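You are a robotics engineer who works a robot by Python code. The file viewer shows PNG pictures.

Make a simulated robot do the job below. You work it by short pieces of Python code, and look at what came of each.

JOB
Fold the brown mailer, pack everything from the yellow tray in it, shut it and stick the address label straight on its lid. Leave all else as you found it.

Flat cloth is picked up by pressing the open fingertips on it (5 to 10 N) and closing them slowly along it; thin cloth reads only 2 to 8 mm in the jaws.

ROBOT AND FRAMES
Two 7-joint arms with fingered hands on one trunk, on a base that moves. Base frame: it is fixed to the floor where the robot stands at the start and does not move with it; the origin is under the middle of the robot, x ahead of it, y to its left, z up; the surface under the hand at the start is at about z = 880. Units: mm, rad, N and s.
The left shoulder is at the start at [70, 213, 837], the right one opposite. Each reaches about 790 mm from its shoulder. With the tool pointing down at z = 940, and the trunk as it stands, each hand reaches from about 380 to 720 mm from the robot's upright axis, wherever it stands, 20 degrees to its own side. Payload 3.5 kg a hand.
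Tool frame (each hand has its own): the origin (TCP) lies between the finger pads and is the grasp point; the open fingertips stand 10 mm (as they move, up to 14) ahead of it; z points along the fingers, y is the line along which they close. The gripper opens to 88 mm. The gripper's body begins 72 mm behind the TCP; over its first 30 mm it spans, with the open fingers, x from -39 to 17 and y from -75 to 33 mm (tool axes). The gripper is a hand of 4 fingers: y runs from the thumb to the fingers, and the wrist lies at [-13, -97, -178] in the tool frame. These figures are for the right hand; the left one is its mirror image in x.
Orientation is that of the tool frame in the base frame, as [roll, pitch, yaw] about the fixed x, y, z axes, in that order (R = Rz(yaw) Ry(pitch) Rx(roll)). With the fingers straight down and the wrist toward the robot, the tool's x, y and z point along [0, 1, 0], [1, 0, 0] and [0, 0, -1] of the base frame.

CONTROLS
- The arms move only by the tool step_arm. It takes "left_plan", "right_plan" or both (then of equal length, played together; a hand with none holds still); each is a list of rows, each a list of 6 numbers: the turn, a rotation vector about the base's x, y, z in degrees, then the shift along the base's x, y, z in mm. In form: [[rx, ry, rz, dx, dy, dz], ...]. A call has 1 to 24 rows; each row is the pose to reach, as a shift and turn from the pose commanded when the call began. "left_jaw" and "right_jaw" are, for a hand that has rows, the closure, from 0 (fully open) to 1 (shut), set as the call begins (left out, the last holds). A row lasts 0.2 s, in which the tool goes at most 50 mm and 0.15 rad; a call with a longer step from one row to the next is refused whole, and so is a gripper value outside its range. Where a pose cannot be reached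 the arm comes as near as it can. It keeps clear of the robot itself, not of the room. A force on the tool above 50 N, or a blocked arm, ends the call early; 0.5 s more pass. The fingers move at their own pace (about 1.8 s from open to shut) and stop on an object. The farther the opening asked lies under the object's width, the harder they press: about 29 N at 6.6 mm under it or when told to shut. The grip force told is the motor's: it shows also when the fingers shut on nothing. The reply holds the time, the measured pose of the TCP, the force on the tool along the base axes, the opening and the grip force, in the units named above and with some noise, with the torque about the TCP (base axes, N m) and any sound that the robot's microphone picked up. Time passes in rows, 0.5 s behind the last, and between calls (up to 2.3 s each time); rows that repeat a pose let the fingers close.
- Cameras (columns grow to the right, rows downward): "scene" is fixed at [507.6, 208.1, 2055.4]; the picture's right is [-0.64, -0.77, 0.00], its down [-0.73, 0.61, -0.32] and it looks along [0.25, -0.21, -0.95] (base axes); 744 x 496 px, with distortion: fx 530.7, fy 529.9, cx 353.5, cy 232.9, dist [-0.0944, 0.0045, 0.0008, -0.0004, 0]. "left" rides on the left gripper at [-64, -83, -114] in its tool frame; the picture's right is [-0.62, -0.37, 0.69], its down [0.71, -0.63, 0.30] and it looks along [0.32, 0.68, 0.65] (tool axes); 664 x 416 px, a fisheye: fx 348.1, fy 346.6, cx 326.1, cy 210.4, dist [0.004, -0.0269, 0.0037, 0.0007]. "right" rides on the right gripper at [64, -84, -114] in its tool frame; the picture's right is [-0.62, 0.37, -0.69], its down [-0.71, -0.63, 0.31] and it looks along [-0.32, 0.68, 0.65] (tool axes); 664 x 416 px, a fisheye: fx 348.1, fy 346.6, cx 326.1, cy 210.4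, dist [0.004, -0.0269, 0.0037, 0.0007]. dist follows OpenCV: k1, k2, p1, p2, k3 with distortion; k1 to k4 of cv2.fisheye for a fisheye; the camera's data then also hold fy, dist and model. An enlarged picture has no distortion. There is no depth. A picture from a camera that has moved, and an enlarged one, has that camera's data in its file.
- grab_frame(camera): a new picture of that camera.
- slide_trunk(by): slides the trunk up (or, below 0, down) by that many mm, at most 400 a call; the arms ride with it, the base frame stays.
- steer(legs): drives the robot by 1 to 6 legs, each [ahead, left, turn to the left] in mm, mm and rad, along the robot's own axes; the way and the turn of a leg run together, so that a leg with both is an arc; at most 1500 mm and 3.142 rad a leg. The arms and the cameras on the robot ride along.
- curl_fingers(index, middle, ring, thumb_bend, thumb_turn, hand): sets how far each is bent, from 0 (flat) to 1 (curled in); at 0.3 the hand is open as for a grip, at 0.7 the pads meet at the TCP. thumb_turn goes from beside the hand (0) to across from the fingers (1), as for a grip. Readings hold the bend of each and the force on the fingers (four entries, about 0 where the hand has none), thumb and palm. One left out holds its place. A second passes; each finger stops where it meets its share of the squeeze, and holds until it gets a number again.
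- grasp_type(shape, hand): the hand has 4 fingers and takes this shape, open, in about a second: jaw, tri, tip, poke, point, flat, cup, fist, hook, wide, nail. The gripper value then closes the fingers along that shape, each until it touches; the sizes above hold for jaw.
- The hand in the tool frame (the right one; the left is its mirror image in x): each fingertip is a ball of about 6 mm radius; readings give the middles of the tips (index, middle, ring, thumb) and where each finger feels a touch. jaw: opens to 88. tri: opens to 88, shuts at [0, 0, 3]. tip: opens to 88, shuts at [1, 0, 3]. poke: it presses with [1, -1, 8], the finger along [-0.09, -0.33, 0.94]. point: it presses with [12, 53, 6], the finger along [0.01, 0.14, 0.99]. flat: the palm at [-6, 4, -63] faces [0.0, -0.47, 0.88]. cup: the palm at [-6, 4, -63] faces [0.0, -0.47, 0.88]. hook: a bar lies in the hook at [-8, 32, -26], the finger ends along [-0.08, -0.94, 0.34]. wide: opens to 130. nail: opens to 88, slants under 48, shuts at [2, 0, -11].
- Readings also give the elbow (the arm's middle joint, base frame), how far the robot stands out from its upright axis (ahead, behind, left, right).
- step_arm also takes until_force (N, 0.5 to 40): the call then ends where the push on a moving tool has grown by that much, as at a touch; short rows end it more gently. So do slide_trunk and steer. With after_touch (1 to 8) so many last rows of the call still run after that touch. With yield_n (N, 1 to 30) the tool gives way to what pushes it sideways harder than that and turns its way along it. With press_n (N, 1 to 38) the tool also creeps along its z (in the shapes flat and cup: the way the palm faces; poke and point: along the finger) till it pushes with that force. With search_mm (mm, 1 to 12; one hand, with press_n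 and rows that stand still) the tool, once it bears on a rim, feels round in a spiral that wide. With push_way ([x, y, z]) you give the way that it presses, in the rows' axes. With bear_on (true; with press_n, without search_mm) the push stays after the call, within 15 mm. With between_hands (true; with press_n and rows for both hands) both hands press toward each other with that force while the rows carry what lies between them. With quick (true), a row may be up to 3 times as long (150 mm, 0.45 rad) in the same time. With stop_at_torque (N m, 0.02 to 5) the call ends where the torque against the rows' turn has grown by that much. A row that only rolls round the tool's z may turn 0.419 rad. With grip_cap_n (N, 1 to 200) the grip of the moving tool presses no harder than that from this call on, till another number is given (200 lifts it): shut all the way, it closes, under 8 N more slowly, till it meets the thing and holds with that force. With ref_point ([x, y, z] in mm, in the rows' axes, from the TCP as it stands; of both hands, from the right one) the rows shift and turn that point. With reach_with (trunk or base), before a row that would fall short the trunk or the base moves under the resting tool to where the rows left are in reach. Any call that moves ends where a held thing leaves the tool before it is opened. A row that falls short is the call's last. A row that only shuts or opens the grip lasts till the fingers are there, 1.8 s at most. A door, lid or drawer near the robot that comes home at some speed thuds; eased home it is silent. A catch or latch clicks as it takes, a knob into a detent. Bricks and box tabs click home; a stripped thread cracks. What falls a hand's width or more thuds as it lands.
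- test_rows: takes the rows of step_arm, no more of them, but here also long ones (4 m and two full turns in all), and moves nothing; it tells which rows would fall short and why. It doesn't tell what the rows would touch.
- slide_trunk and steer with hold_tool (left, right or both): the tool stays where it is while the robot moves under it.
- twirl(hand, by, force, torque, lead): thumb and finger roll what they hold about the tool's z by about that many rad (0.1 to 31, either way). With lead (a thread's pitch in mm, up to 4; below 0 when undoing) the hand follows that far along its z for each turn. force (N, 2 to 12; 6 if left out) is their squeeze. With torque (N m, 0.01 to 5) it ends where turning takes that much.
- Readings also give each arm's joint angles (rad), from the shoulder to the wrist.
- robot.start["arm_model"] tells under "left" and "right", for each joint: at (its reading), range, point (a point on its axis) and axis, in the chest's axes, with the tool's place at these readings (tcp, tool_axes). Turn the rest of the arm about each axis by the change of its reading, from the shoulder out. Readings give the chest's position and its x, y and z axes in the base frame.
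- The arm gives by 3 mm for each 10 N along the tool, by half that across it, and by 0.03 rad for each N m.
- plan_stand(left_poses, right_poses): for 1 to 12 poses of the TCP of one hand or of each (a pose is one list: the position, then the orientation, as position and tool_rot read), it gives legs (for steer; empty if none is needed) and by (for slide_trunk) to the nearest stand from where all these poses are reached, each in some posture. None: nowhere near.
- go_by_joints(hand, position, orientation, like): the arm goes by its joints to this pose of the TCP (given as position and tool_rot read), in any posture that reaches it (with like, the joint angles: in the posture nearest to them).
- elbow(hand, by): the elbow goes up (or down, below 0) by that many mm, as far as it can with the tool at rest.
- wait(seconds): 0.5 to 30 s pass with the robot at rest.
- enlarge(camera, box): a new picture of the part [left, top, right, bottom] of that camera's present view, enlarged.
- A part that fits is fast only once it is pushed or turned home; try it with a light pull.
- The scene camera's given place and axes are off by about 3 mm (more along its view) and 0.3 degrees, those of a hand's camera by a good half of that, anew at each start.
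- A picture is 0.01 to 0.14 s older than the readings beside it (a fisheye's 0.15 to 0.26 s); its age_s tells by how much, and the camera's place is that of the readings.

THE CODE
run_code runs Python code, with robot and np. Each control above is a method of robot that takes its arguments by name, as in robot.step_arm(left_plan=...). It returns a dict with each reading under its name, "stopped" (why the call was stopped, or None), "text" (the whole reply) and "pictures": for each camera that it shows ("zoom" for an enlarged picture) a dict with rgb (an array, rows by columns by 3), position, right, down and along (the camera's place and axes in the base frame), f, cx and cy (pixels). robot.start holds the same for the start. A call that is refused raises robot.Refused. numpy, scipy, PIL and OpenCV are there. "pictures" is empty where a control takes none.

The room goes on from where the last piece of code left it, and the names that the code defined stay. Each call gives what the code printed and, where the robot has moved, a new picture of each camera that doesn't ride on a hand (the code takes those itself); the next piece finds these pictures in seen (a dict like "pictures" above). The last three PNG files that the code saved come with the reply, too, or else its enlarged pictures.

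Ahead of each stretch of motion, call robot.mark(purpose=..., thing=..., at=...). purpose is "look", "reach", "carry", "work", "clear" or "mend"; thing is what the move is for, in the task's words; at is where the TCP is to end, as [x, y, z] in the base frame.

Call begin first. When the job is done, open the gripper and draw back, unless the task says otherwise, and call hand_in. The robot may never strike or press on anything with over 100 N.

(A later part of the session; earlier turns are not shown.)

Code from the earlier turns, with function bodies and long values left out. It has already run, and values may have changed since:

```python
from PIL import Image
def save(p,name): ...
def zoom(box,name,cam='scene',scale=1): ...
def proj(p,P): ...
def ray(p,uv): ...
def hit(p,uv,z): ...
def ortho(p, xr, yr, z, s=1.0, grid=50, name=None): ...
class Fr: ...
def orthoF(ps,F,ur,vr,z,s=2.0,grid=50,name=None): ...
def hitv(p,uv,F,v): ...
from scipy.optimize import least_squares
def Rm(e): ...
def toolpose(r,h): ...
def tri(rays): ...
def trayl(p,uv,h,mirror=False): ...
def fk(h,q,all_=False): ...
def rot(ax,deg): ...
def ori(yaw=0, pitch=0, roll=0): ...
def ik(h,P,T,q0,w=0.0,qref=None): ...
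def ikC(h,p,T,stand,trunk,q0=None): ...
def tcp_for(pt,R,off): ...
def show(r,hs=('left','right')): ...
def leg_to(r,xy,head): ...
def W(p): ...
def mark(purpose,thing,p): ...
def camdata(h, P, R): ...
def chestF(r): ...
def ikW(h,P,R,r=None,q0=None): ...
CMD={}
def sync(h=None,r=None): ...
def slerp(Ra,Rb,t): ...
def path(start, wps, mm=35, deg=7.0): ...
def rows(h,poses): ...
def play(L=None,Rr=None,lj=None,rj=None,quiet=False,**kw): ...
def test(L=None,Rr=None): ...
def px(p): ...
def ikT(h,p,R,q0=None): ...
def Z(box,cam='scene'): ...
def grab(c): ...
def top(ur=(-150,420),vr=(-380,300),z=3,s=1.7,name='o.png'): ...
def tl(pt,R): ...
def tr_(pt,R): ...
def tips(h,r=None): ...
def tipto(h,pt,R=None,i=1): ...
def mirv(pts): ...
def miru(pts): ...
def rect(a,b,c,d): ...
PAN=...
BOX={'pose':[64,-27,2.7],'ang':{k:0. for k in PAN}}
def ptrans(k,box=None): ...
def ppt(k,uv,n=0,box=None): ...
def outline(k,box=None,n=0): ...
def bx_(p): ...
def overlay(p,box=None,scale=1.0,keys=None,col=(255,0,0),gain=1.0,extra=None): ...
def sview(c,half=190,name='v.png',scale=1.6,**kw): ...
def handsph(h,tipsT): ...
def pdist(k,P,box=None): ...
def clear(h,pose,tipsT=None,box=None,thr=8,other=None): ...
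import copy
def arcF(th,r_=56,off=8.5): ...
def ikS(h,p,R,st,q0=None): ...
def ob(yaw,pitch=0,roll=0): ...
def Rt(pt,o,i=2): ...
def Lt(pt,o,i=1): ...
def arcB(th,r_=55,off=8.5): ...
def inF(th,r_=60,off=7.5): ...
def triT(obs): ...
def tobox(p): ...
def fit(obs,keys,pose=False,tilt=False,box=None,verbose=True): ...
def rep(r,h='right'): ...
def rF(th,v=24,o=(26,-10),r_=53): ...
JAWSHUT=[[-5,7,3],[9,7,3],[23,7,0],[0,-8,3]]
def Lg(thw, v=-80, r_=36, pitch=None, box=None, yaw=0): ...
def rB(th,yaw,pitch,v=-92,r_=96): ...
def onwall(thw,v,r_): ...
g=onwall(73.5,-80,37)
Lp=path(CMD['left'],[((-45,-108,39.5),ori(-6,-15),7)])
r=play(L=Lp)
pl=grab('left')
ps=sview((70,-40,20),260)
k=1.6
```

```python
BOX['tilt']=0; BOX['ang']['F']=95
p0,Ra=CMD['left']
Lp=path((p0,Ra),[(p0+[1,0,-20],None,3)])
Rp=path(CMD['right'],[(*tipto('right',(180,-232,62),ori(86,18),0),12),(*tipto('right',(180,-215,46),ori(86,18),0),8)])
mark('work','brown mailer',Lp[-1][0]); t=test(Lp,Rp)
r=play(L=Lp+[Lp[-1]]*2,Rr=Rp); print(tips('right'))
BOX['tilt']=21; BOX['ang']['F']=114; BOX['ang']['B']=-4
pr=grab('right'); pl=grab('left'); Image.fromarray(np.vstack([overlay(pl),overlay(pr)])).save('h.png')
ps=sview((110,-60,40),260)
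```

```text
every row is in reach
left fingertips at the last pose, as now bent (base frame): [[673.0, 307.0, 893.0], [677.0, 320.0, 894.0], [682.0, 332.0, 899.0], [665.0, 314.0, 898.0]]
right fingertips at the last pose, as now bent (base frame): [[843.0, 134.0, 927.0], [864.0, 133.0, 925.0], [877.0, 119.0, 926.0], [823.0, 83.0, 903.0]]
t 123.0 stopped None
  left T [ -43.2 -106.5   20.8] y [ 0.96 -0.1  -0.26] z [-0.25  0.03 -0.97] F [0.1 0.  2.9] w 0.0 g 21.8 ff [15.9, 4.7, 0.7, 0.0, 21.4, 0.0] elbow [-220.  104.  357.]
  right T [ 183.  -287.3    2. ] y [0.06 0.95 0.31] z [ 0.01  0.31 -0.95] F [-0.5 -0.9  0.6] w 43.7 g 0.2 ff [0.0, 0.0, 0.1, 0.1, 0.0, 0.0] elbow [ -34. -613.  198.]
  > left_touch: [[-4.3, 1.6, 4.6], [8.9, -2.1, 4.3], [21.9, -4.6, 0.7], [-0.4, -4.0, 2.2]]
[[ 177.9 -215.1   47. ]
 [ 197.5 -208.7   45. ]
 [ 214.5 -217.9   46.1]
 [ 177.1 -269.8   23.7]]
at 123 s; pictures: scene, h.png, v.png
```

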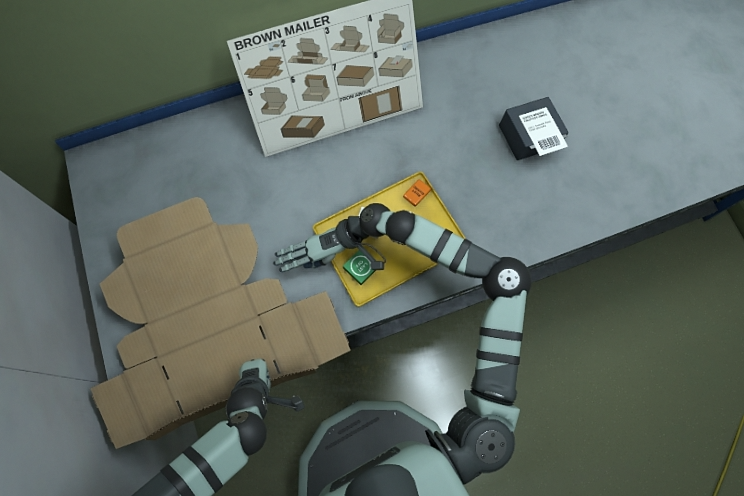

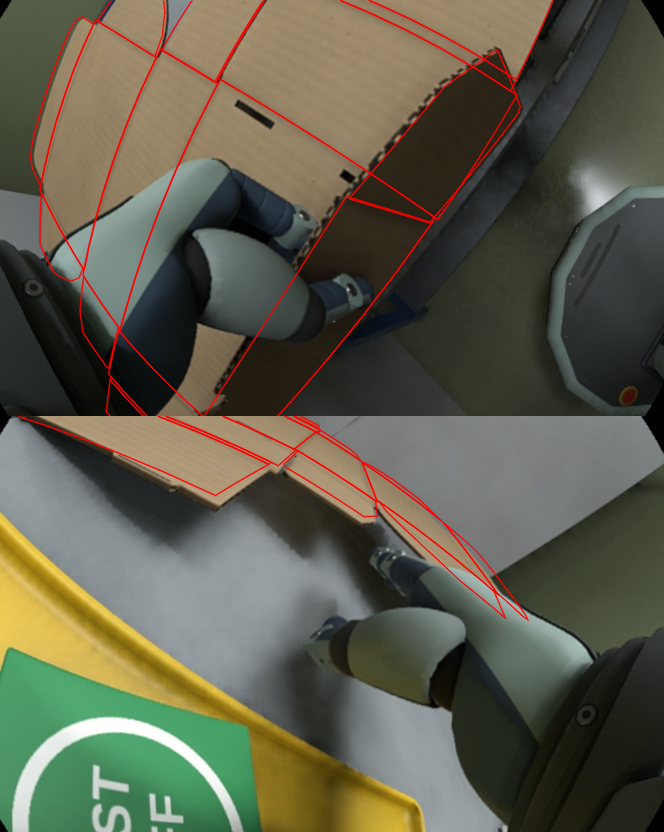

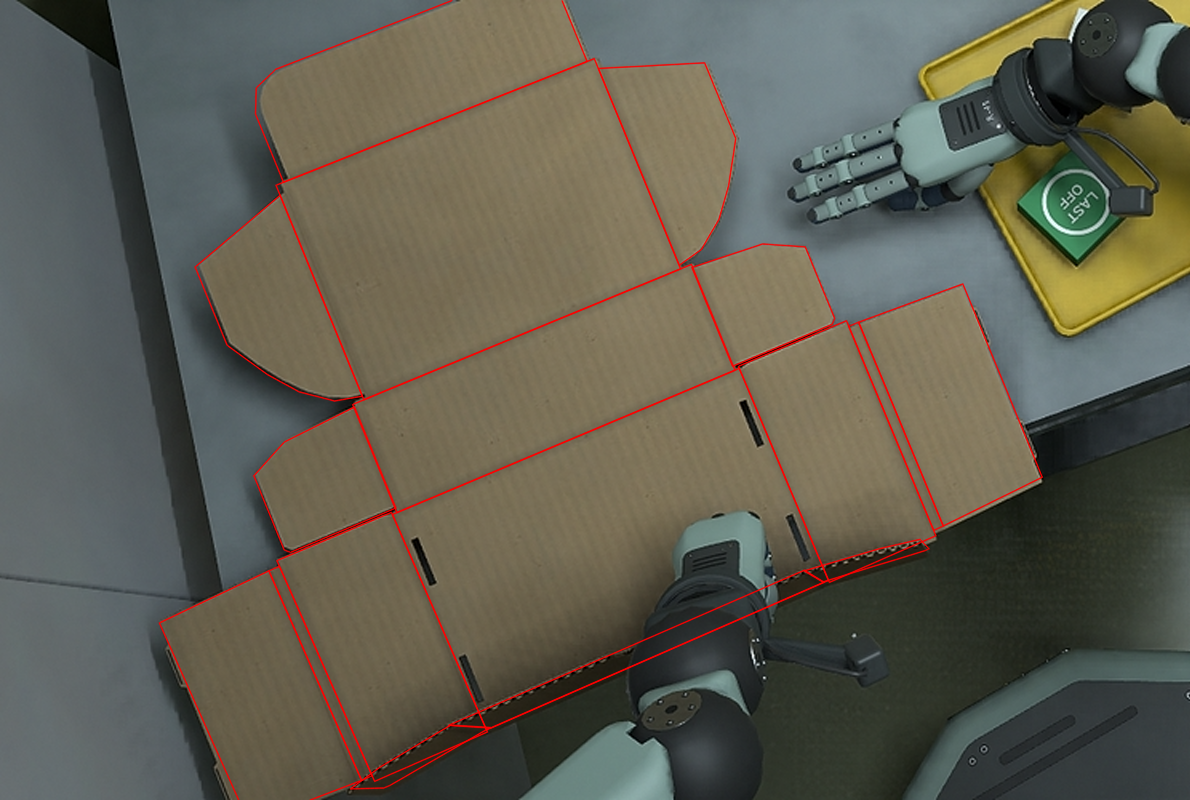

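```python
p0,Ra=CMD['left']
Rp=path(CMD['right'],[(*tipto('right',(182,-195,43),ori(86,18),0),10),(*tipto('right',(184,-103,43),ori(86,18),0),16)])
mark('reach','lid of the mailer',Rp[-1][0])
r=play(L=[(p0+[0,0,-2],Ra)],Rr=Rp); print(tips('right'))
pr=grab('right'); save(pr,'r.png')
mark('work','back wall of the mailer',Rp[-1][0])
Lp=path(CMD['left'],[(p0+[0,0,18.5],None,3)])
Rp=path(CMD['right'],[(CMD['right'][0]+[-3,0,6],None,1)])
r=play(L=Lp+[Lp[-1]],Rr=Rp); print(tips('right'))
BOX['tilt']=0; BOX['ang']['F']=95; BOX['ang']['B']=38
pr=grab('right'); pl=grab('left'); Image.fromarray(np.vstack([overlay(pl),overlay(pr)])).save('h.png')
ps=sview((110,-60,40),260)
```

```text
dev right [-1.6 -1.8  2.8]
t 125.9 stopped None
  left T [ -43.2 -106.7   16.8] y [ 0.96 -0.09 -0.26] z [-0.26  0.03 -0.97] F [0.5 1.7 1. ] w 0.0 g 21.9 ff [16.7, 4.2, 0.9, 0.0, 21.7, 0.0] elbow [-219.  104.  353.]
  right T [ 187.4 -177.     0.9] y [0.06 0.95 0.31] z [ 0.01  0.31 -0.95] F [ 0.4  0.3 -1. ] w 43.7 g 0.8 ff [0.0, 0.9, 0.0, 0.0, 0.1, 0.0] elbow [  -3. -537.  194.]
  > left_touch: [[-5.0, 0.8, 4.0], [7.0, -2.5, 3.7], [22.6, -4.9, -0.4], [-0.4, -4.8, 1.7]]
  > right_touch: [-, [-6.8, 47.0, -61.4], -, -]
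[[ 182.3 -104.8   45.9]
 [ 200.9  -94.3   51.8]
 [ 218.9 -107.6   45. ]
 [ 181.5 -159.5   22.6]]
   dev left [ 0.5  1.8 -1.8]
   dev right [-0.9 -2.5  1.3]
t 128.0 stopped None
  left T [ -43.5 -106.2   36.2] y [ 0.96 -0.09 -0.26] z [-0.26  0.03 -0.97] F [-0.6  0.6 -0.5] w 0.0 g 21.8 ff [15.9, 2.8, 2.0, 0.1, 21.0, 0.0] elbow [-230.  103.  361.]
  right T [ 185.1 -177.6    5.4] y [0.07 0.95 0.31] z [ 0.02  0.31 -0.95] F [ 0.1  0.8 -1.3] w 45.2 g 0.8 ff [1.8, 0.0, 0.0, 0.1, 0.1, 0.0] elbow [  -1. -538.  201.]
  > left_touch: [[-4.8, 0.8, 4.0], [8.9, -1.3, 4.3], [22.5, -5.1, 0.1], [0.6, -4.3, 2.7]]
  > right_touch: [[9.1, 67.1, -46.5], -, -, -]
[[ 179.5 -105.3   53. ]
 [ 190.6 -103.4   39.3]
 [ 216.8 -108.5   49.7]
 [ 179.2 -160.1   27.1]]
at 128 s; pictures: scene, r.png, h.png, v.png
```

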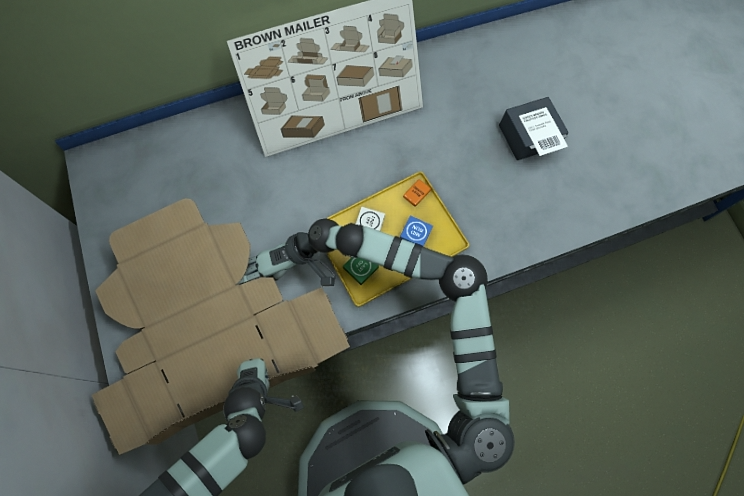

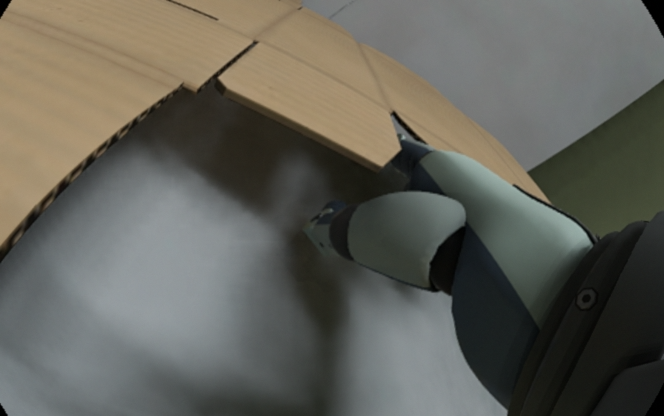

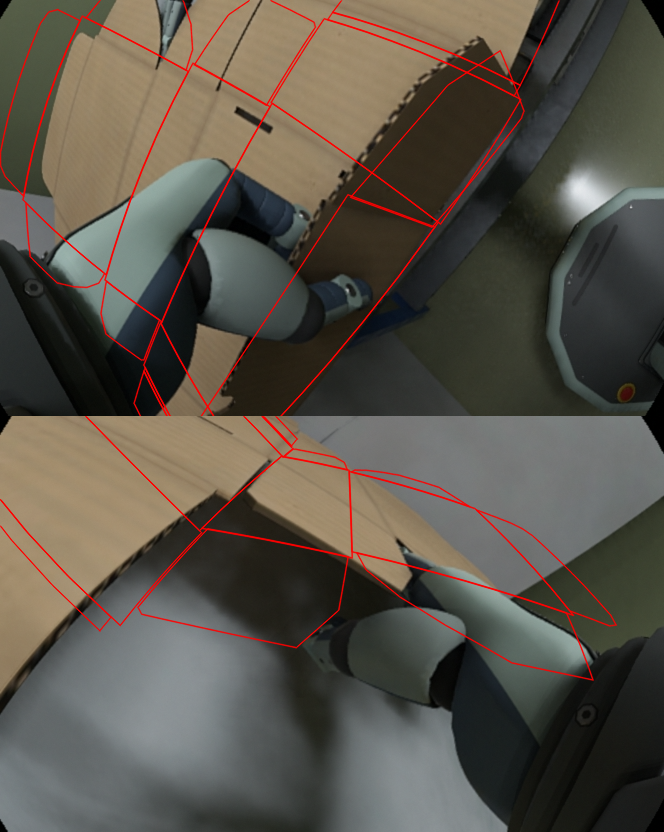

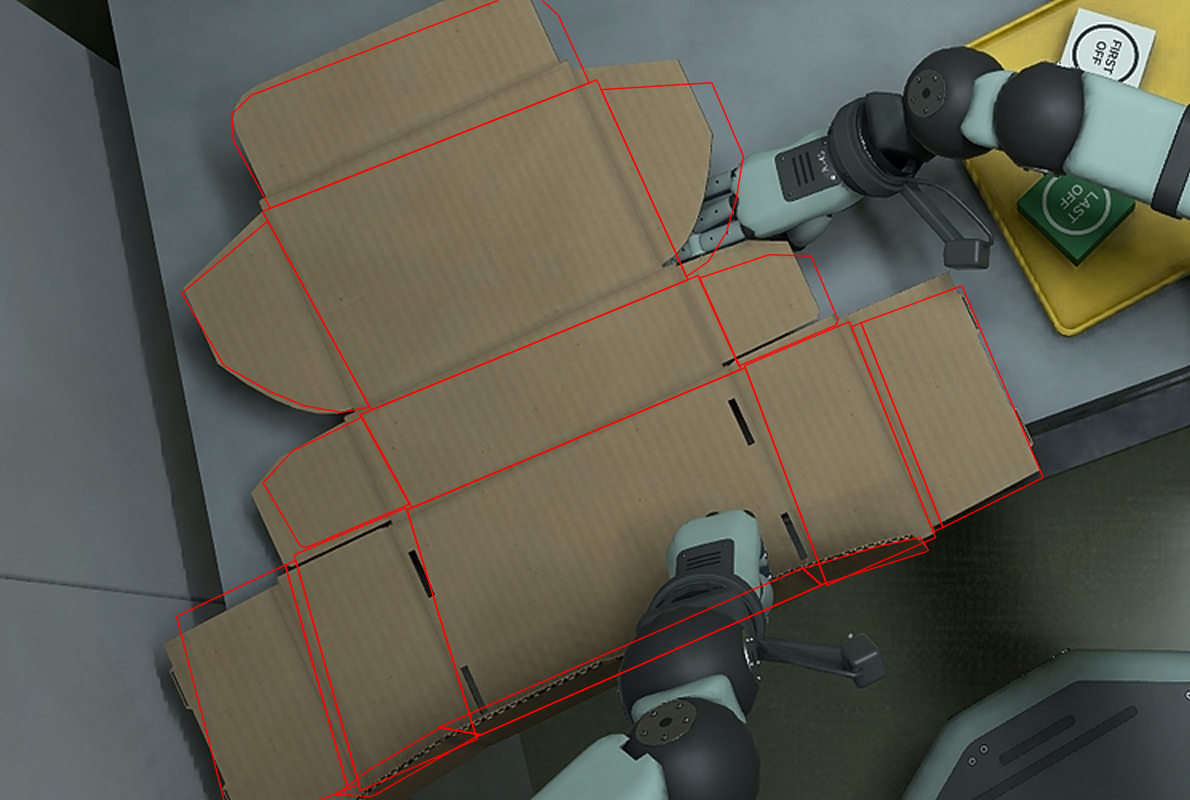

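```python
def ptrans(k,box=None):
    box=box or BOX; par,h,ax,_=PAN[k]
    if par is None:
        R=rot('z',box['pose'][2]); t=np.array([box['pose'][0],box['pose'][1],1.5])
        if box.get('ex') is not None:
            dz,pi,ro=box['ex']; R=R@rot('v',-pi)@rot('u',-ro); t=t+[0,0,dz]
        return R,t
    R,t=ptrans(par,box); h=np.array([h[0],h[1],0.]); Rk=rot([ax[0],ax[1],0],box['ang'][k])
    return R@Rk, R@(h-Rk@h)+t
def fit(obs,keys,pose=False,ex=False,box=None,verbose=True):
    box=box or BOX; b=copy.deepcopy(box); n=len(keys)
    def setx(x):
        for i,k in enumerate(keys): b['ang'][k]=float(x[i])
        if pose: b['pose']=[float(a) for a in x[n:n+3]]
        if ex: b['ex']=[float(a) for a in x[-3:]]
    def f(x):
        setx(x); o=[]
        for ob_ in obs:
            p,k,q,uv=ob_[:4]; P=W(ppt(k,q,ob_[4] if len(ob_)>4 else 0,b)); o.append((proj(p,P)-np.array(uv))*np.linalg.norm(P-p['position'])/p['f'])
        return np.concatenate(o)
    s=least_squares(f,[b['ang'][k] for k in keys]+(list(b['pose']) if pose else [])+(list(b.get('ex') or [1,1,1]) if ex else []),loss='soft_l1',f_scale=2); setx(s.x)
    if verbose: print({k:round(b['ang'][k],1) for k in keys},np.round(b['pose'],1),'dz,pitch,roll(right up)',np.round(b.get('ex') or [0,0,0],1),'res mm',s.fun.round(1))
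    box.update(b); return b
k=1.6; BOX['ang']['B']=10; BOX['ex']=[15,10,5]
fit([(ps,'iR',(-70.5,-274.5),np.array((1037,474))/k),(ps,'iR',(70.5,-274.5),np.array((948,273))/k),(ps,'iL',(70.5,274.5),np.array((164,644))/k),(ps,'base',(76.5,116),np.array((392,523))/k),(ps,'base',(76.5,-116),np.array((724,365))/k),(ps,'lid',(300.5,-108),np.array((567,61))/k),(ps,'lid',(300.5,108),np.array((259,205))/k),(ps,'B',(151.5,115.5),np.array((344,418))/k),
 (ps,'eFR',(-133.5,-188),np.array((912,536))/k),(pl,'eFR',(-133.5,-188),(479,37)),(pl,'base',(76.5,-116),(218,91)),(pl,'B',(151.5,-110),(158,68)),(pl,'F',(-151.5,-11),(221,396)),(pr,'eBR',(133.5,-188),(404,591-416)),(pr,'oR',(78,-194.5),(229,498-416)),(pr,'base',(76.5,-116),(270,461-416))],['F','B','lid','oR','oL'],pose=True,ex=True)
print(outline('base').round(0))
Image.fromarray(np.vstack([overlay(pl),overlay(pr)])).save('h.png')
```

```text
{'F': 109.6, 'B': 2.9, 'lid': -3.3, 'oR': 0.7, 'oL': 1.7} [ 13.5 -23.    6.6] dz,pitch,roll(right up) [16.7 14.7  5.1] res mm [ 1.7 -5.4 -0.5 -2.4 -0.4 -0.8  0.4  0.1 -1.1  0.8 -0.5 -0.4  0.4 -1.8 -0.7 -0.4 -0.8 -1.6  0.8 -0.6  1.8  1.6  0.2  0.5  0.3  0.9 -1.  -1.2 -0.6 -1.4 -3.1
 -2.5]
[[ -49. -149.    9.]
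 [  98. -132.   48.]
 [  76.  103.   27.]
 [ -71.   86.  -11.]]
at 128 s; pictures: h.png
```

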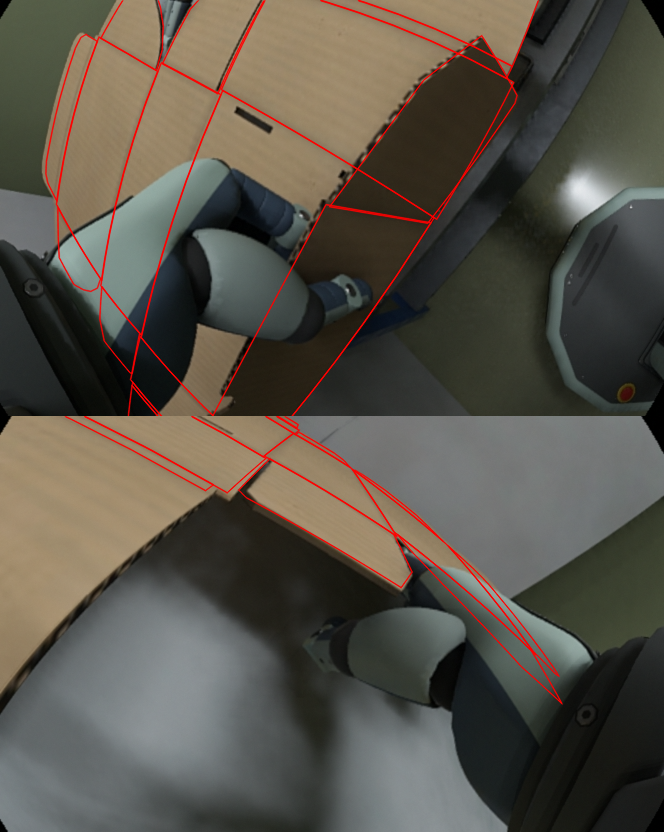

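```python
p0,Ra=CMD['left']; q0,Rb=CMD['right']
Lp=path((p0,Ra),[(p0+[70,-6,1],ori(-13,-2),7)])
Rp=path((q0,Rb),[(q0+[66,-3,-5],None,6.1)])
mark('carry','brown mailer',Lp[-1][0]); t=test(Lp,Rp); print(len(Lp),len(Rp))
if 'every row' in t['text']:
    r=play(L=Lp,Rr=Rp); print(tips('right'),r['right_joint angles'])
    BOX['pose']=[86,-29,4]; BOX['ex']=[17,11,2]; BOX['ang'].update(F=100,oR=0,oL=0)
    pr=grab('right'); pl=grab('left'); Image.fromarray(np.vstack([overlay(pl),overlay(pr)])).save('h.png')
    ps=sview((140,-60,40),260)
```

```text
every row is in reach
left fingertips at the last pose, as now bent (base frame): [[736.0, 277.0, 913.0], [743.0, 290.0, 914.0], [748.0, 302.0, 917.0], [731.0, 287.0, 916.0]]
right fingertips at the last pose, as now bent (base frame): [[944.0, 213.0, 927.0], [954.0, 212.0, 914.0], [978.0, 198.0, 924.0], [923.0, 162.0, 901.0]]
11 11
   dev right [-1.6 -1.5  1.8]
t 130.8 stopped None
  left T [  25.  -113.4   38.5] y [ 0.97 -0.22 -0.04] z [-0.04  0.01 -1.  ] F [-4.4  1.4  0.4] w 0.0 g 22.1 ff [15.7, 1.6, 1.7, 0.0, 23.6, 0.1] elbow [-209.  113.  342.]
  right T [ 250.4 -179.7    0.9] y [0.07 0.95 0.31] z [ 0.01  0.31 -0.95] F [ 3.7 -1.2  0.3] w 49.6 g 2.6 ff [5.0, 0.7, 0.0, 0.0, 0.0, 0.0] elbow [   9. -480.  187.]
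  > left_touch: [[-5.9, 2.5, 3.4], [8.5, -3.8, 2.5], [20.6, -7.6, -2.1], [0.8, -3.8, 3.4]]
  > right_touch: [[14.3, 40.9, -54.4], [-7.3, 52.5, -58.6], -, -]
[[ 243.4 -106.    54. ]
 [ 265.9  -97.3   54.5]
 [ 282.6 -110.5   44.9]
 [ 244.7 -162.1   22.6]] [1.785, 0.297, 1.19, 0.883, 0.405, -0.829, -1.691]
at 131 s; pictures: scene, h.png, v.png
```

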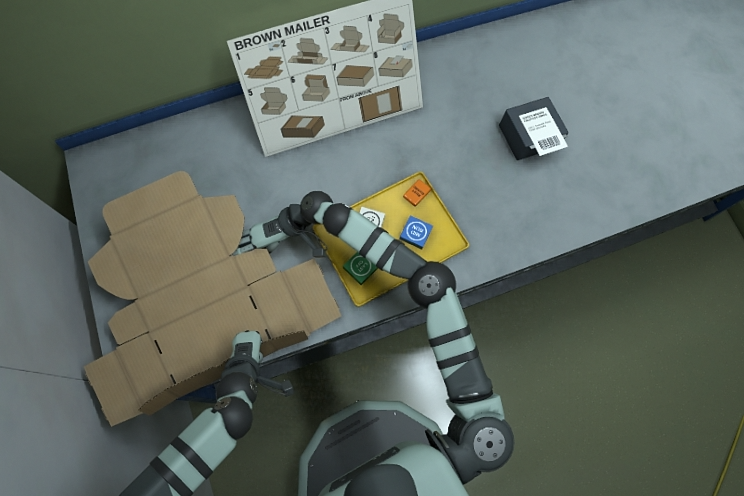

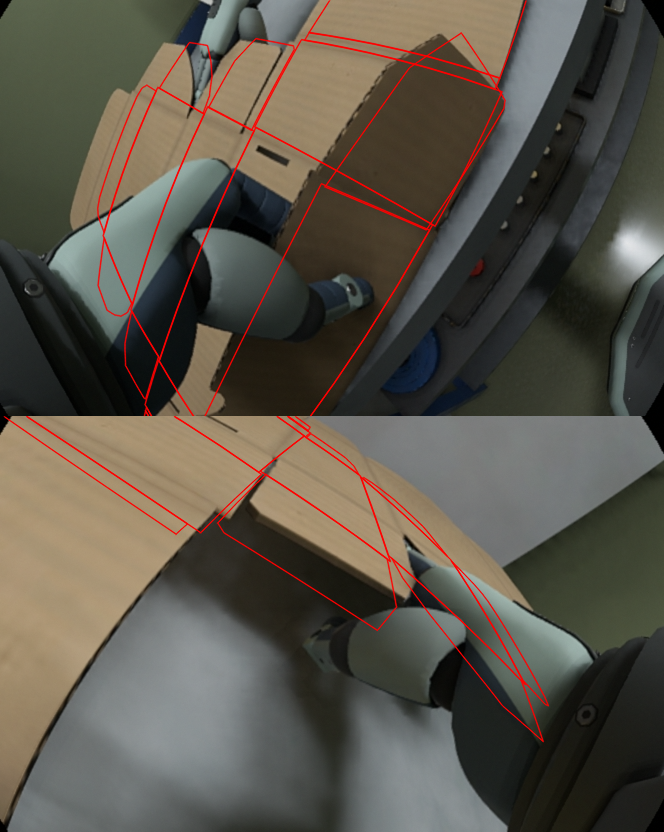

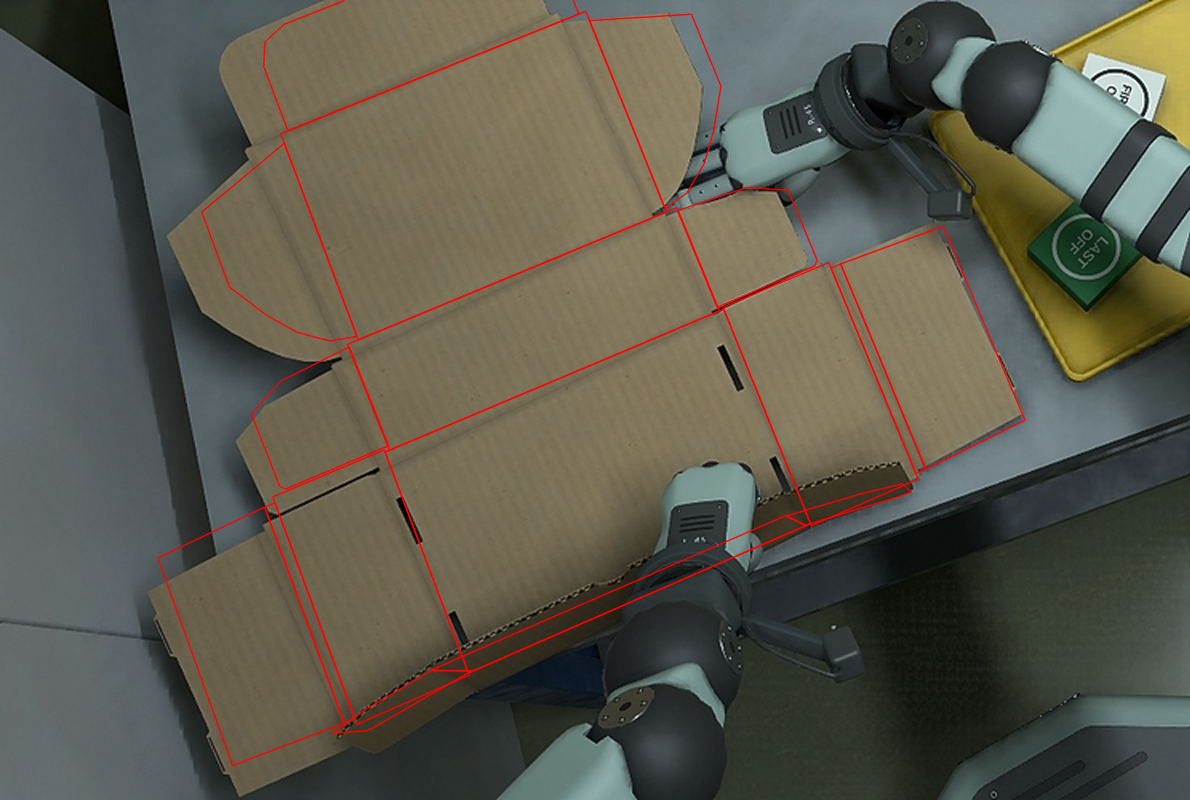

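```python
p0,Ra=CMD['left']
mark('clear','front wall of the mailer',p0+[-15,0,65])
Lp=path((p0,Ra),[(p0+[-6,0,0],ori(0,0),3)])
r=play(L=Lp)
p0,Ra=CMD['left']
Lp=[(p0,Ra)]*2+path((p0,Ra),[(p0+[-5,0,5],ori(5,2),2.5),(p0+[-8,0,62],ori(6,4),14)])
r=play(L=Lp,lj=0.3); show(r,['right'])
BOX['pose']=[76,-27,7]; BOX['ex']=[18,13,2]; BOX['ang'].update(F=76)
pr=grab('right'); pl=grab('left'); Image.fromarray(np.vstack([overlay(pl),overlay(pr)])).save('h.png')
ps=sview((140,-60,40),260)
```

```text
t 132.0 stopped None
  left T [  20.  -113.7   38.5] y [ 1. -0. -0.] z [-0.    0.01 -1.  ] F [-4.6 -0.2  0.8] w 0.0 g 21.9 ff [10.8, 3.3, 6.0, 0.0, 23.4, 0.0] elbow [-211.   83.  359.]
  > left_touch: [[-5.9, 0.1, 3.1], [9.9, -0.9, 3.8], [23.4, -2.7, -1.1], [2.2, -4.0, 2.1]]
  > right_touch: [[14.7, 38.6, -53.9], -, -, -]
t 136.1 stopped None
  left T [  11.5 -114.7   99.8] y [0.99 0.11 0.07] z [ 0.07  0.01 -1.  ] F [-0.1 -0.1  0.2] w 65.6 g 0.3 ff [0.1, 0.0, 0.1, 0.0, 0.0, 0.1] elbow [-245.   72.  387.]
  > right_touch: [[7.8, 65.1, -47.1], -, -, -]
t 136.1 stopped None
  right T [ 249.9 -180.4    0.3] y [0.07 0.95 0.31] z [ 0.02  0.31 -0.95] F [ 0.7  0.9 -0.4] w 42.5 g 0.4 ff [0.5, 0.0, 0.0, 0.0, 0.0, 0.1] elbow [   9. -480.  192.]
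  > right_touch: [[7.8, 65.1, -47.1], -, -, -]
at 136 s; pictures: scene, h.png, v.png
```

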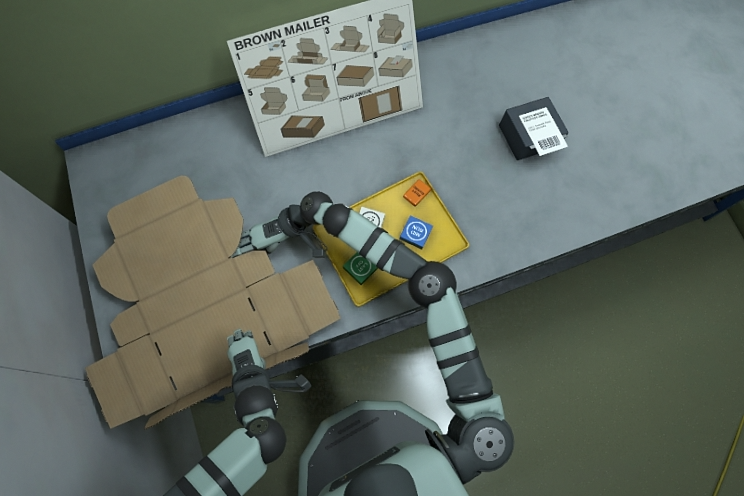

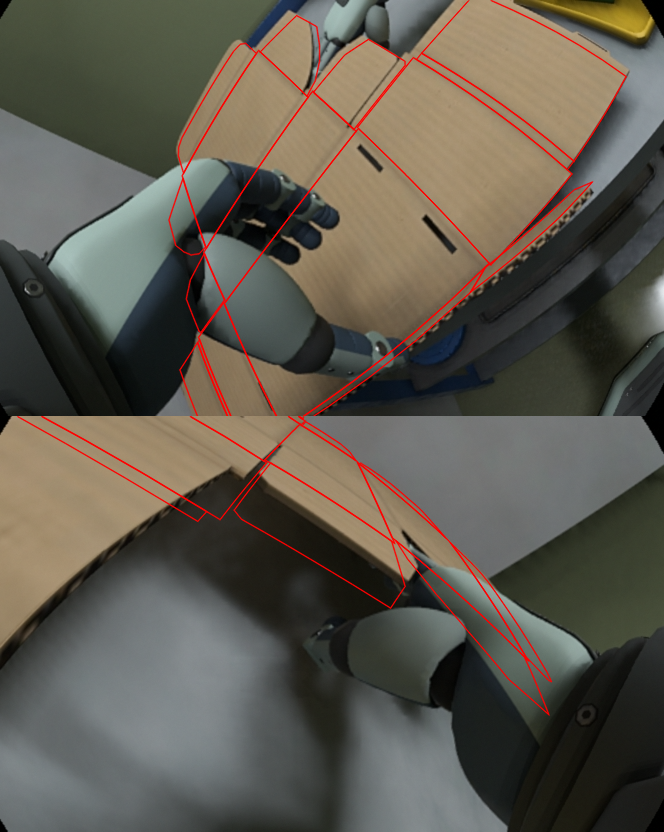

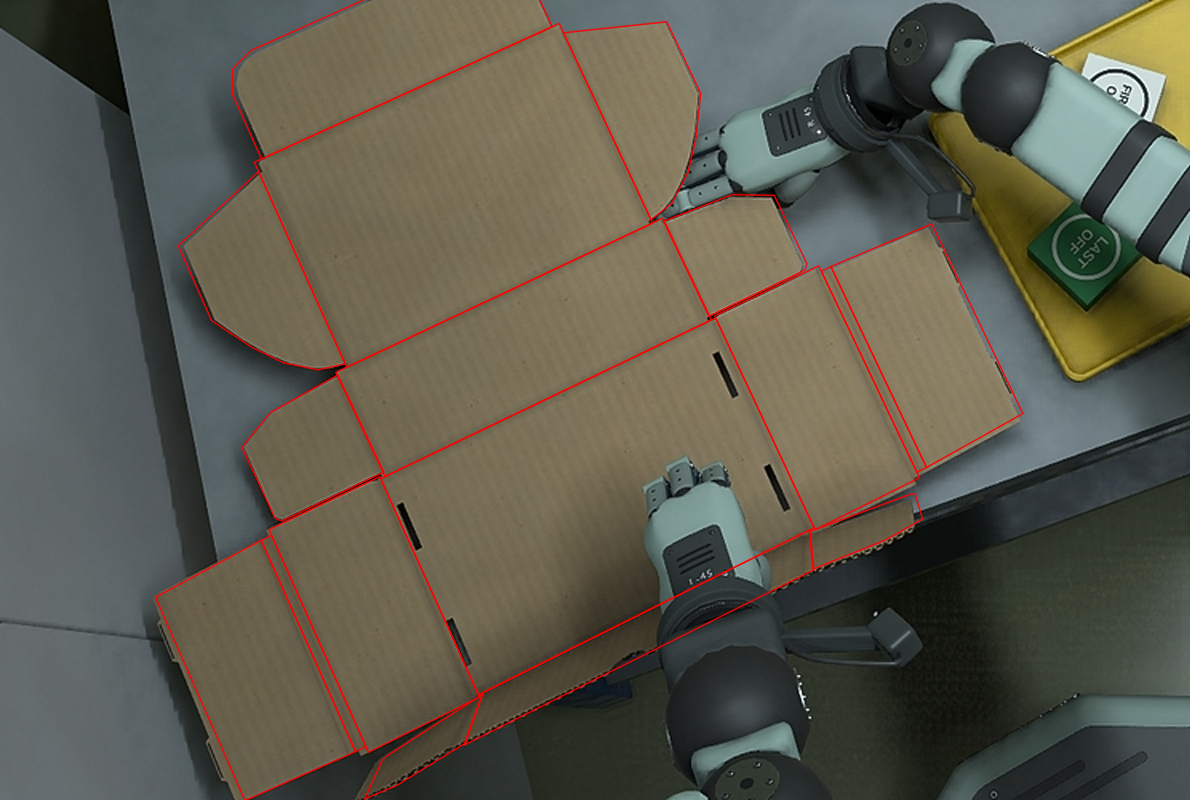

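```python
BOX['pose']=[78,-27,7]
hp=bx_((-31,-74,0))
Lp=path(CMD['left'],[(hp+[-8,0,92],ob(0,6),5),(hp+[-2,0,45],ob(0,8),10),(hp+[0,0,13],ob(0,8),5)])
b=copy.deepcopy(BOX); b['ex']=None
print(len(Lp),clear('left',Lp[-1],tipsT=JAWSHUT,box=b,thr=12))
mark('reach','floor of the mailer',Lp[-1][0])
r=play(L=Lp,lj=1.0); show(r,['right'])
r=play(L=[CMD['left']]*6,press_n=20,push_way=[0,0,-1],bear_on=True); show(r,['right']); print(tips('left'),tips('right'))
BOX['ex']=None; BOX['ang'].update(B=38,lid=-3)
pr=grab('right'); pl=grab('left'); Image.fromarray(np.vstack([overlay(pl),overlay(pr)])).save('h.png')
ps=sview((140,-60,40),260)
```

```text
20 {'base:idx': 2, 'base:thumb': 0, 'base:mid': 2, 'base:ring': 5, 'F:thumb': 6, 'table:idx': 5, 'table:thumb': 3, 'table:mid': 5, 'table:ring': 8}
   dev left [1.6 0.8 6.5]
t 140.8 stopped None
  left T [  57.9 -103.5   19.5] y [0.98 0.13 0.15] z [ 0.15  0.01 -0.99] F [-0.8  3.2 16.9] w 0.0 g 22.2 ff [0.0, 0.1, 0.1, 0.0, 0.1, 0.1] elbow [-181.   63.  351.]
  > right_touch: [[13.8, 84.7, -30.1], [-8.1, 63.9, -49.8], -, -]
t 140.8 stopped None
  right T [ 248.8 -180.2   -0.8] y [0.06 0.95 0.3 ] z [ 0.02  0.3  -0.95] F [-0.5 -1.7 -4.2] w 46.1 g 2.7 ff [2.9, 1.7, 0.1, 0.0, 0.1, 0.0] elbow [   8. -481.  191.]
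  > right_touch: [[13.8, 84.7, -30.1], [-8.1, 63.9, -49.8], -, -]
t 142.6 stopped None
  left T [  57.7 -101.6   17. ] y [0.98 0.13 0.15] z [ 0.15  0.01 -0.99] F [ 1.5  3.4 18.9] w 0.0 g 21.6 ff [0.0, 0.1, 0.1, 0.0, 0.0, 0.1] elbow [-184.   66.  353.]
  > right_touch: [[4.8, 80.1, -31.4], -, -, -]
t 142.6 stopped None
  right T [ 247.1 -179.6   -1.6] y [0.05 0.95 0.3 ] z [ 0.02  0.3  -0.95] F [-3.3 -1.8 -4.7] w 43.0 g 2.7 ff [6.4, 0.0, 0.0, 0.1, 0.0, 0.0] elbow [   8. -481.  191.]
  > right_touch: [[4.8, 80.1, -31.4], -, -, -]
[[  61.4 -105.7   14.1]
 [  57.9  -96.    15.4]
 [  56.1  -78.2   16.9]
 [  56.7 -101.2   16.3]] [[ 244.6 -108.6   44.4]
 [ 259.5  -99.7   40.6]
 [ 277.6 -109.6   42.2]
 [ 240.8 -162.    19.8]]
at 143 s; pictures: scene, h.png, v.png
```

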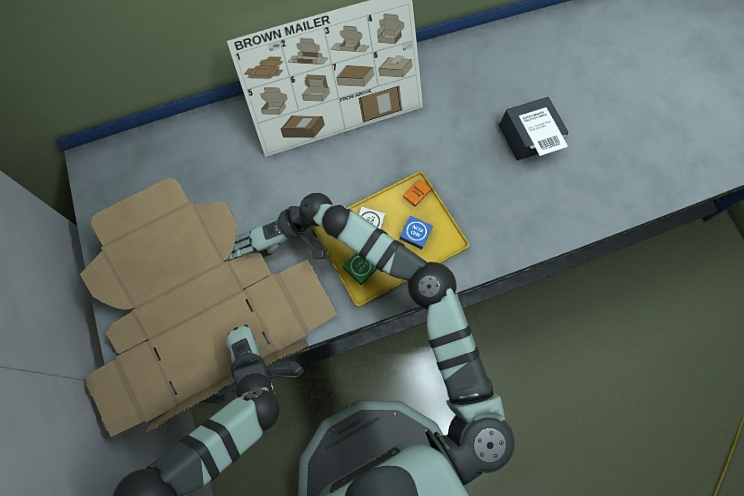

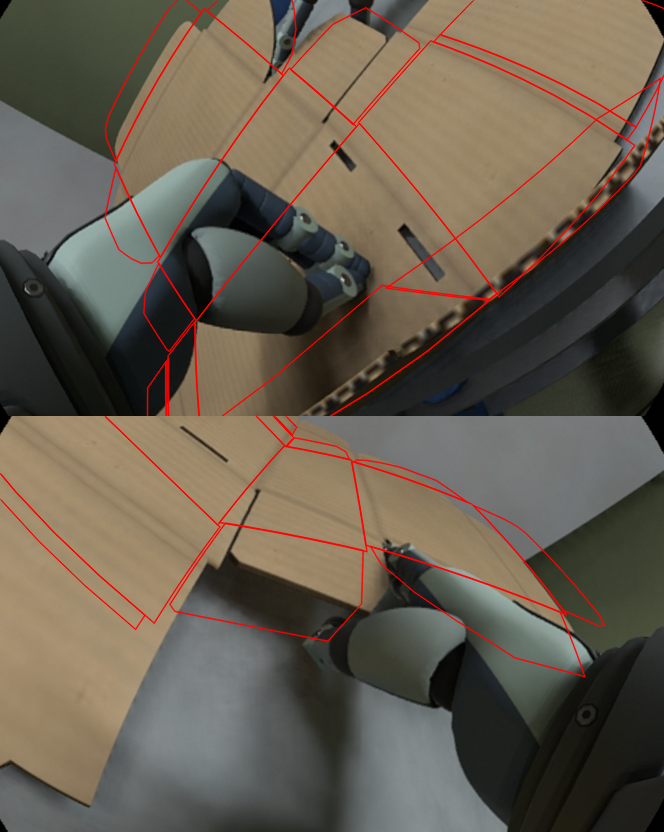

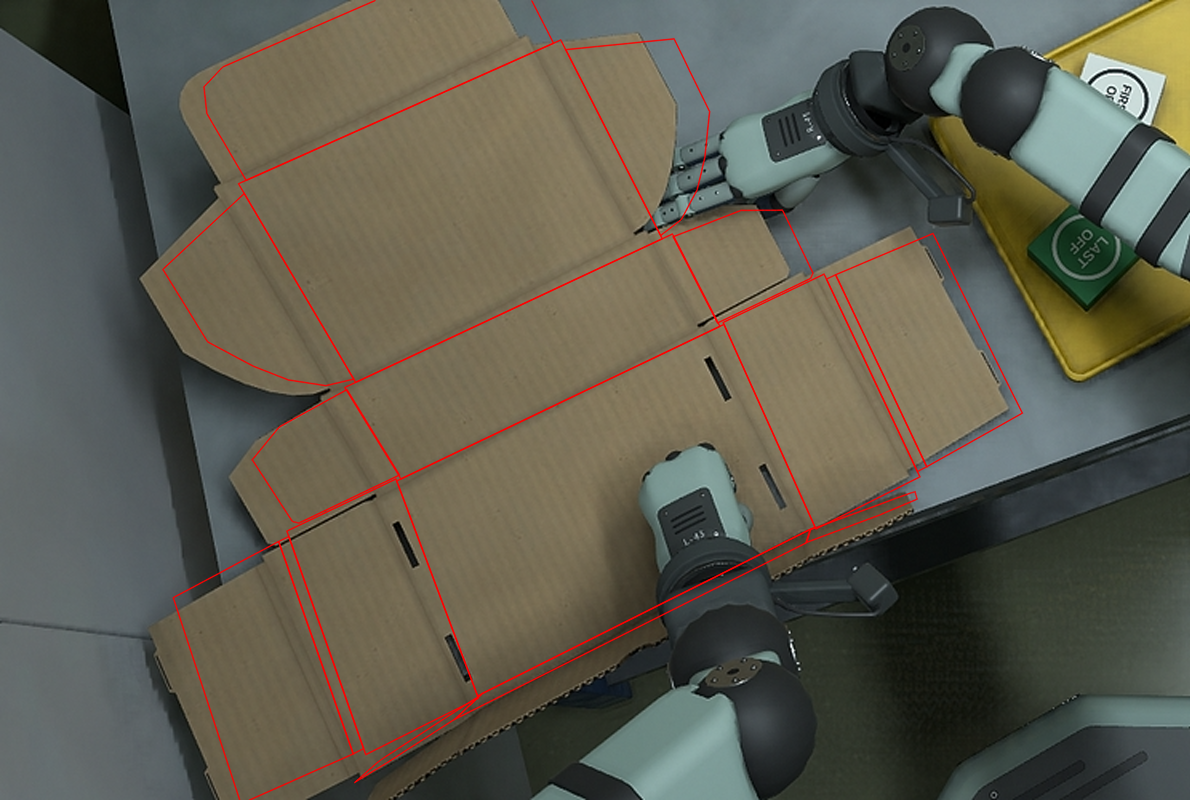

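```python
k=1.6; BOX['ang']['B']=15; BOX['ex']=[10,7,1]
fit([(ps,'iR',(-70.5,-274.5),np.array((1008,411))/k),(ps,'iR',(70.5,-274.5),np.array((909,227))/k),(ps,'iL',(70.5,274.5),np.array((149,629))/k),(ps,'base',(76.5,116),np.array((376,497))/k),(ps,'base',(76.5,-116),np.array((699,326))/k),(ps,'lid',(300.5,-108),np.array((527,37))/k),(ps,'lid',(300.5,108),np.array((215,187))/k),(ps,'B',(151.5,115.5),np.array((319,400))/k),
 (ps,'eFR',(-133.5,-188),np.array((912,512))/k),(pl,'base',(76.5,-116),(324,122)),(pl,'B',(151.5,-110),(265,83)),(pl,'oR',(-78,-194.5),(622,147)),(pr,'oR',(78,-194.5),(219,569-416)),(pr,'base',(76.5,-116),(258,490-416)),(pr,'iR',(70.5,-274.5),(90,806-416))],['F','B','lid'],pose=True,ex=True)
def flatc(k,P):
    R,t=ptrans(k); return ((np.array(P)-t)@R).round(1)
print([flatc('lid',t) for t in tips('right')],[flatc('base',t) for t in tips('left')])
zoom([220,0,400,150],'a.png','left',1.3)
```

```text
{'F': 72.1, 'B': 17.4, 'lid': -2.9} [ 72.1 -18.1   9.4] dz,pitch,roll(right up) [10.8  7.1  0.5] res mm [-0.2 -3.1  0.4 -1.5 -0.1 -0.9 -0.1  0.2 -1.5  1.1 -1.1 -0.4  0.6  1.6 -0.1 -1.6  0.5 -0.3 -1.6  1.2  0.  -0.7 -1.8  0.2 -2.3 -0.5 -2.7 -1.7 -3.3  1. ]
[array([ 158.6, -117.6,  -12.9]), array([ 172.3, -111.2,  -22.3]), array([ 187.9, -123.9,  -26.9]), array([ 137.9, -169.4,  -31.6])] [array([-24.4, -84.7,   4.1]), array([-26.1, -74.5,   5.7]), array([-24.8, -56.7,   7.2]), array([-28. , -79.5,   6.8])]
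at 143 s; pictures: a.png
```

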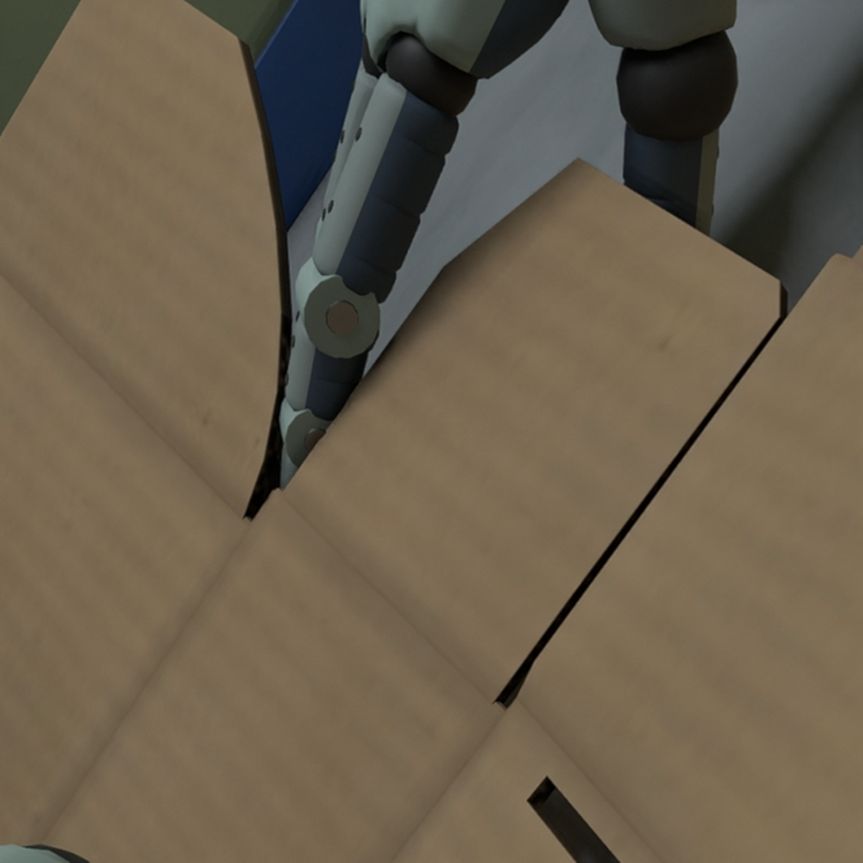

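```python
sync('left')
r=play(L=[CMD['left']]*8,press_n=4,push_way=[0,0,-1],bear_on=True); show(r,['right']); print(tips('right'))
d=rot('z',9.4)@np.array([19,29,0])+[0,0,4]
q0,Rb=CMD['right']; Rp=path((q0,Rb),[(q0+[d[0]*0.7,d[1]*0.2,2],None,6),(q0+d,None,6)])
t=test(None,Rp)
r=play(Rr=Rp); show(r,['left']); print(tips('right'),r['right_joint angles'])
pr=grab('right'); pl=grab('left'); Image.fromarray(np.vstack([overlay(pl),overlay(pr)])).save('h.png')
ps=sview((140,-60,40),260,extra=list(tips('right')))
```

```text
t 144.7 stopped None
  left T [  56.1 -103.8   21.2] y [0.98 0.13 0.14] z [ 0.14  0.02 -0.99] F [-1.2  1.3  6.5] w 0.0 g 22.6 ff [0.0, 0.1, 0.1, 0.1, 0.0, 0.0] elbow [-186.   65.  357.]
  > right_touch: [[11.3, 84.1, -30.7], -, -, -]
t 144.7 stopped None
  right T [ 250.7 -180.2    0.5] y [0.07 0.95 0.31] z [ 0.02  0.31 -0.95] F [ 2.7 -1.5 -1.7] w 46.2 g 2.0 ff [3.7, 0.0, 0.0, 0.1, 0.1, 0.0] elbow [   4. -483.  190.]
  > right_touch: [[11.3, 84.1, -30.7], -, -, -]
[[ 244.1 -106.8   48.8]
 [ 269.6 -104.3   37. ]
 [ 282.6 -111.    44.5]
 [ 244.9 -162.6   22.1]]
every row is in reach
right fingertips at the last pose, as now bent (base frame): [[966.0, 239.0, 932.0], [991.0, 233.0, 920.0], [1002.0, 223.0, 928.0], [948.0, 187.0, 905.0]]
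   dev right [-1.2 -0.9  2.2]
t 146.6 stopped None
  right T [ 264.8 -147.3    5.3] y [0.06 0.95 0.31] z [ 0.02  0.31 -0.95] F [ 0.3  1.2 -0.9] w 42.2 g 0.1 ff [0.0, 1.0, 0.0, 0.0, 0.1, 0.0] elbow [   6. -429.  182.]
  > right_touch: [-, [-9.0, 72.8, -37.0], -, -]
t 146.6 stopped None
  left T [  56.  -103.7   21. ] y [0.98 0.13 0.14] z [ 0.14  0.02 -0.99] F [-0.8  0.9  1.3] w 0.0 g 22.8 ff [0.1, 0.1, 0.0, 0.1, 0.1, 0.0] elbow [-182.   62.  358.]
  > right_touch: [-, [-9.0, 72.8, -37.0], -, -]
[[ 259.7  -76.5   49.4]
 [ 279.7  -70.    45.6]
 [ 296.2  -77.9   49.4]
 [ 258.8 -129.8   26.9]] [1.756, 0.115, 1.138, 0.614, 0.363, -0.939, -1.651]
at 147 s; pictures: scene, h.png, v.png
```

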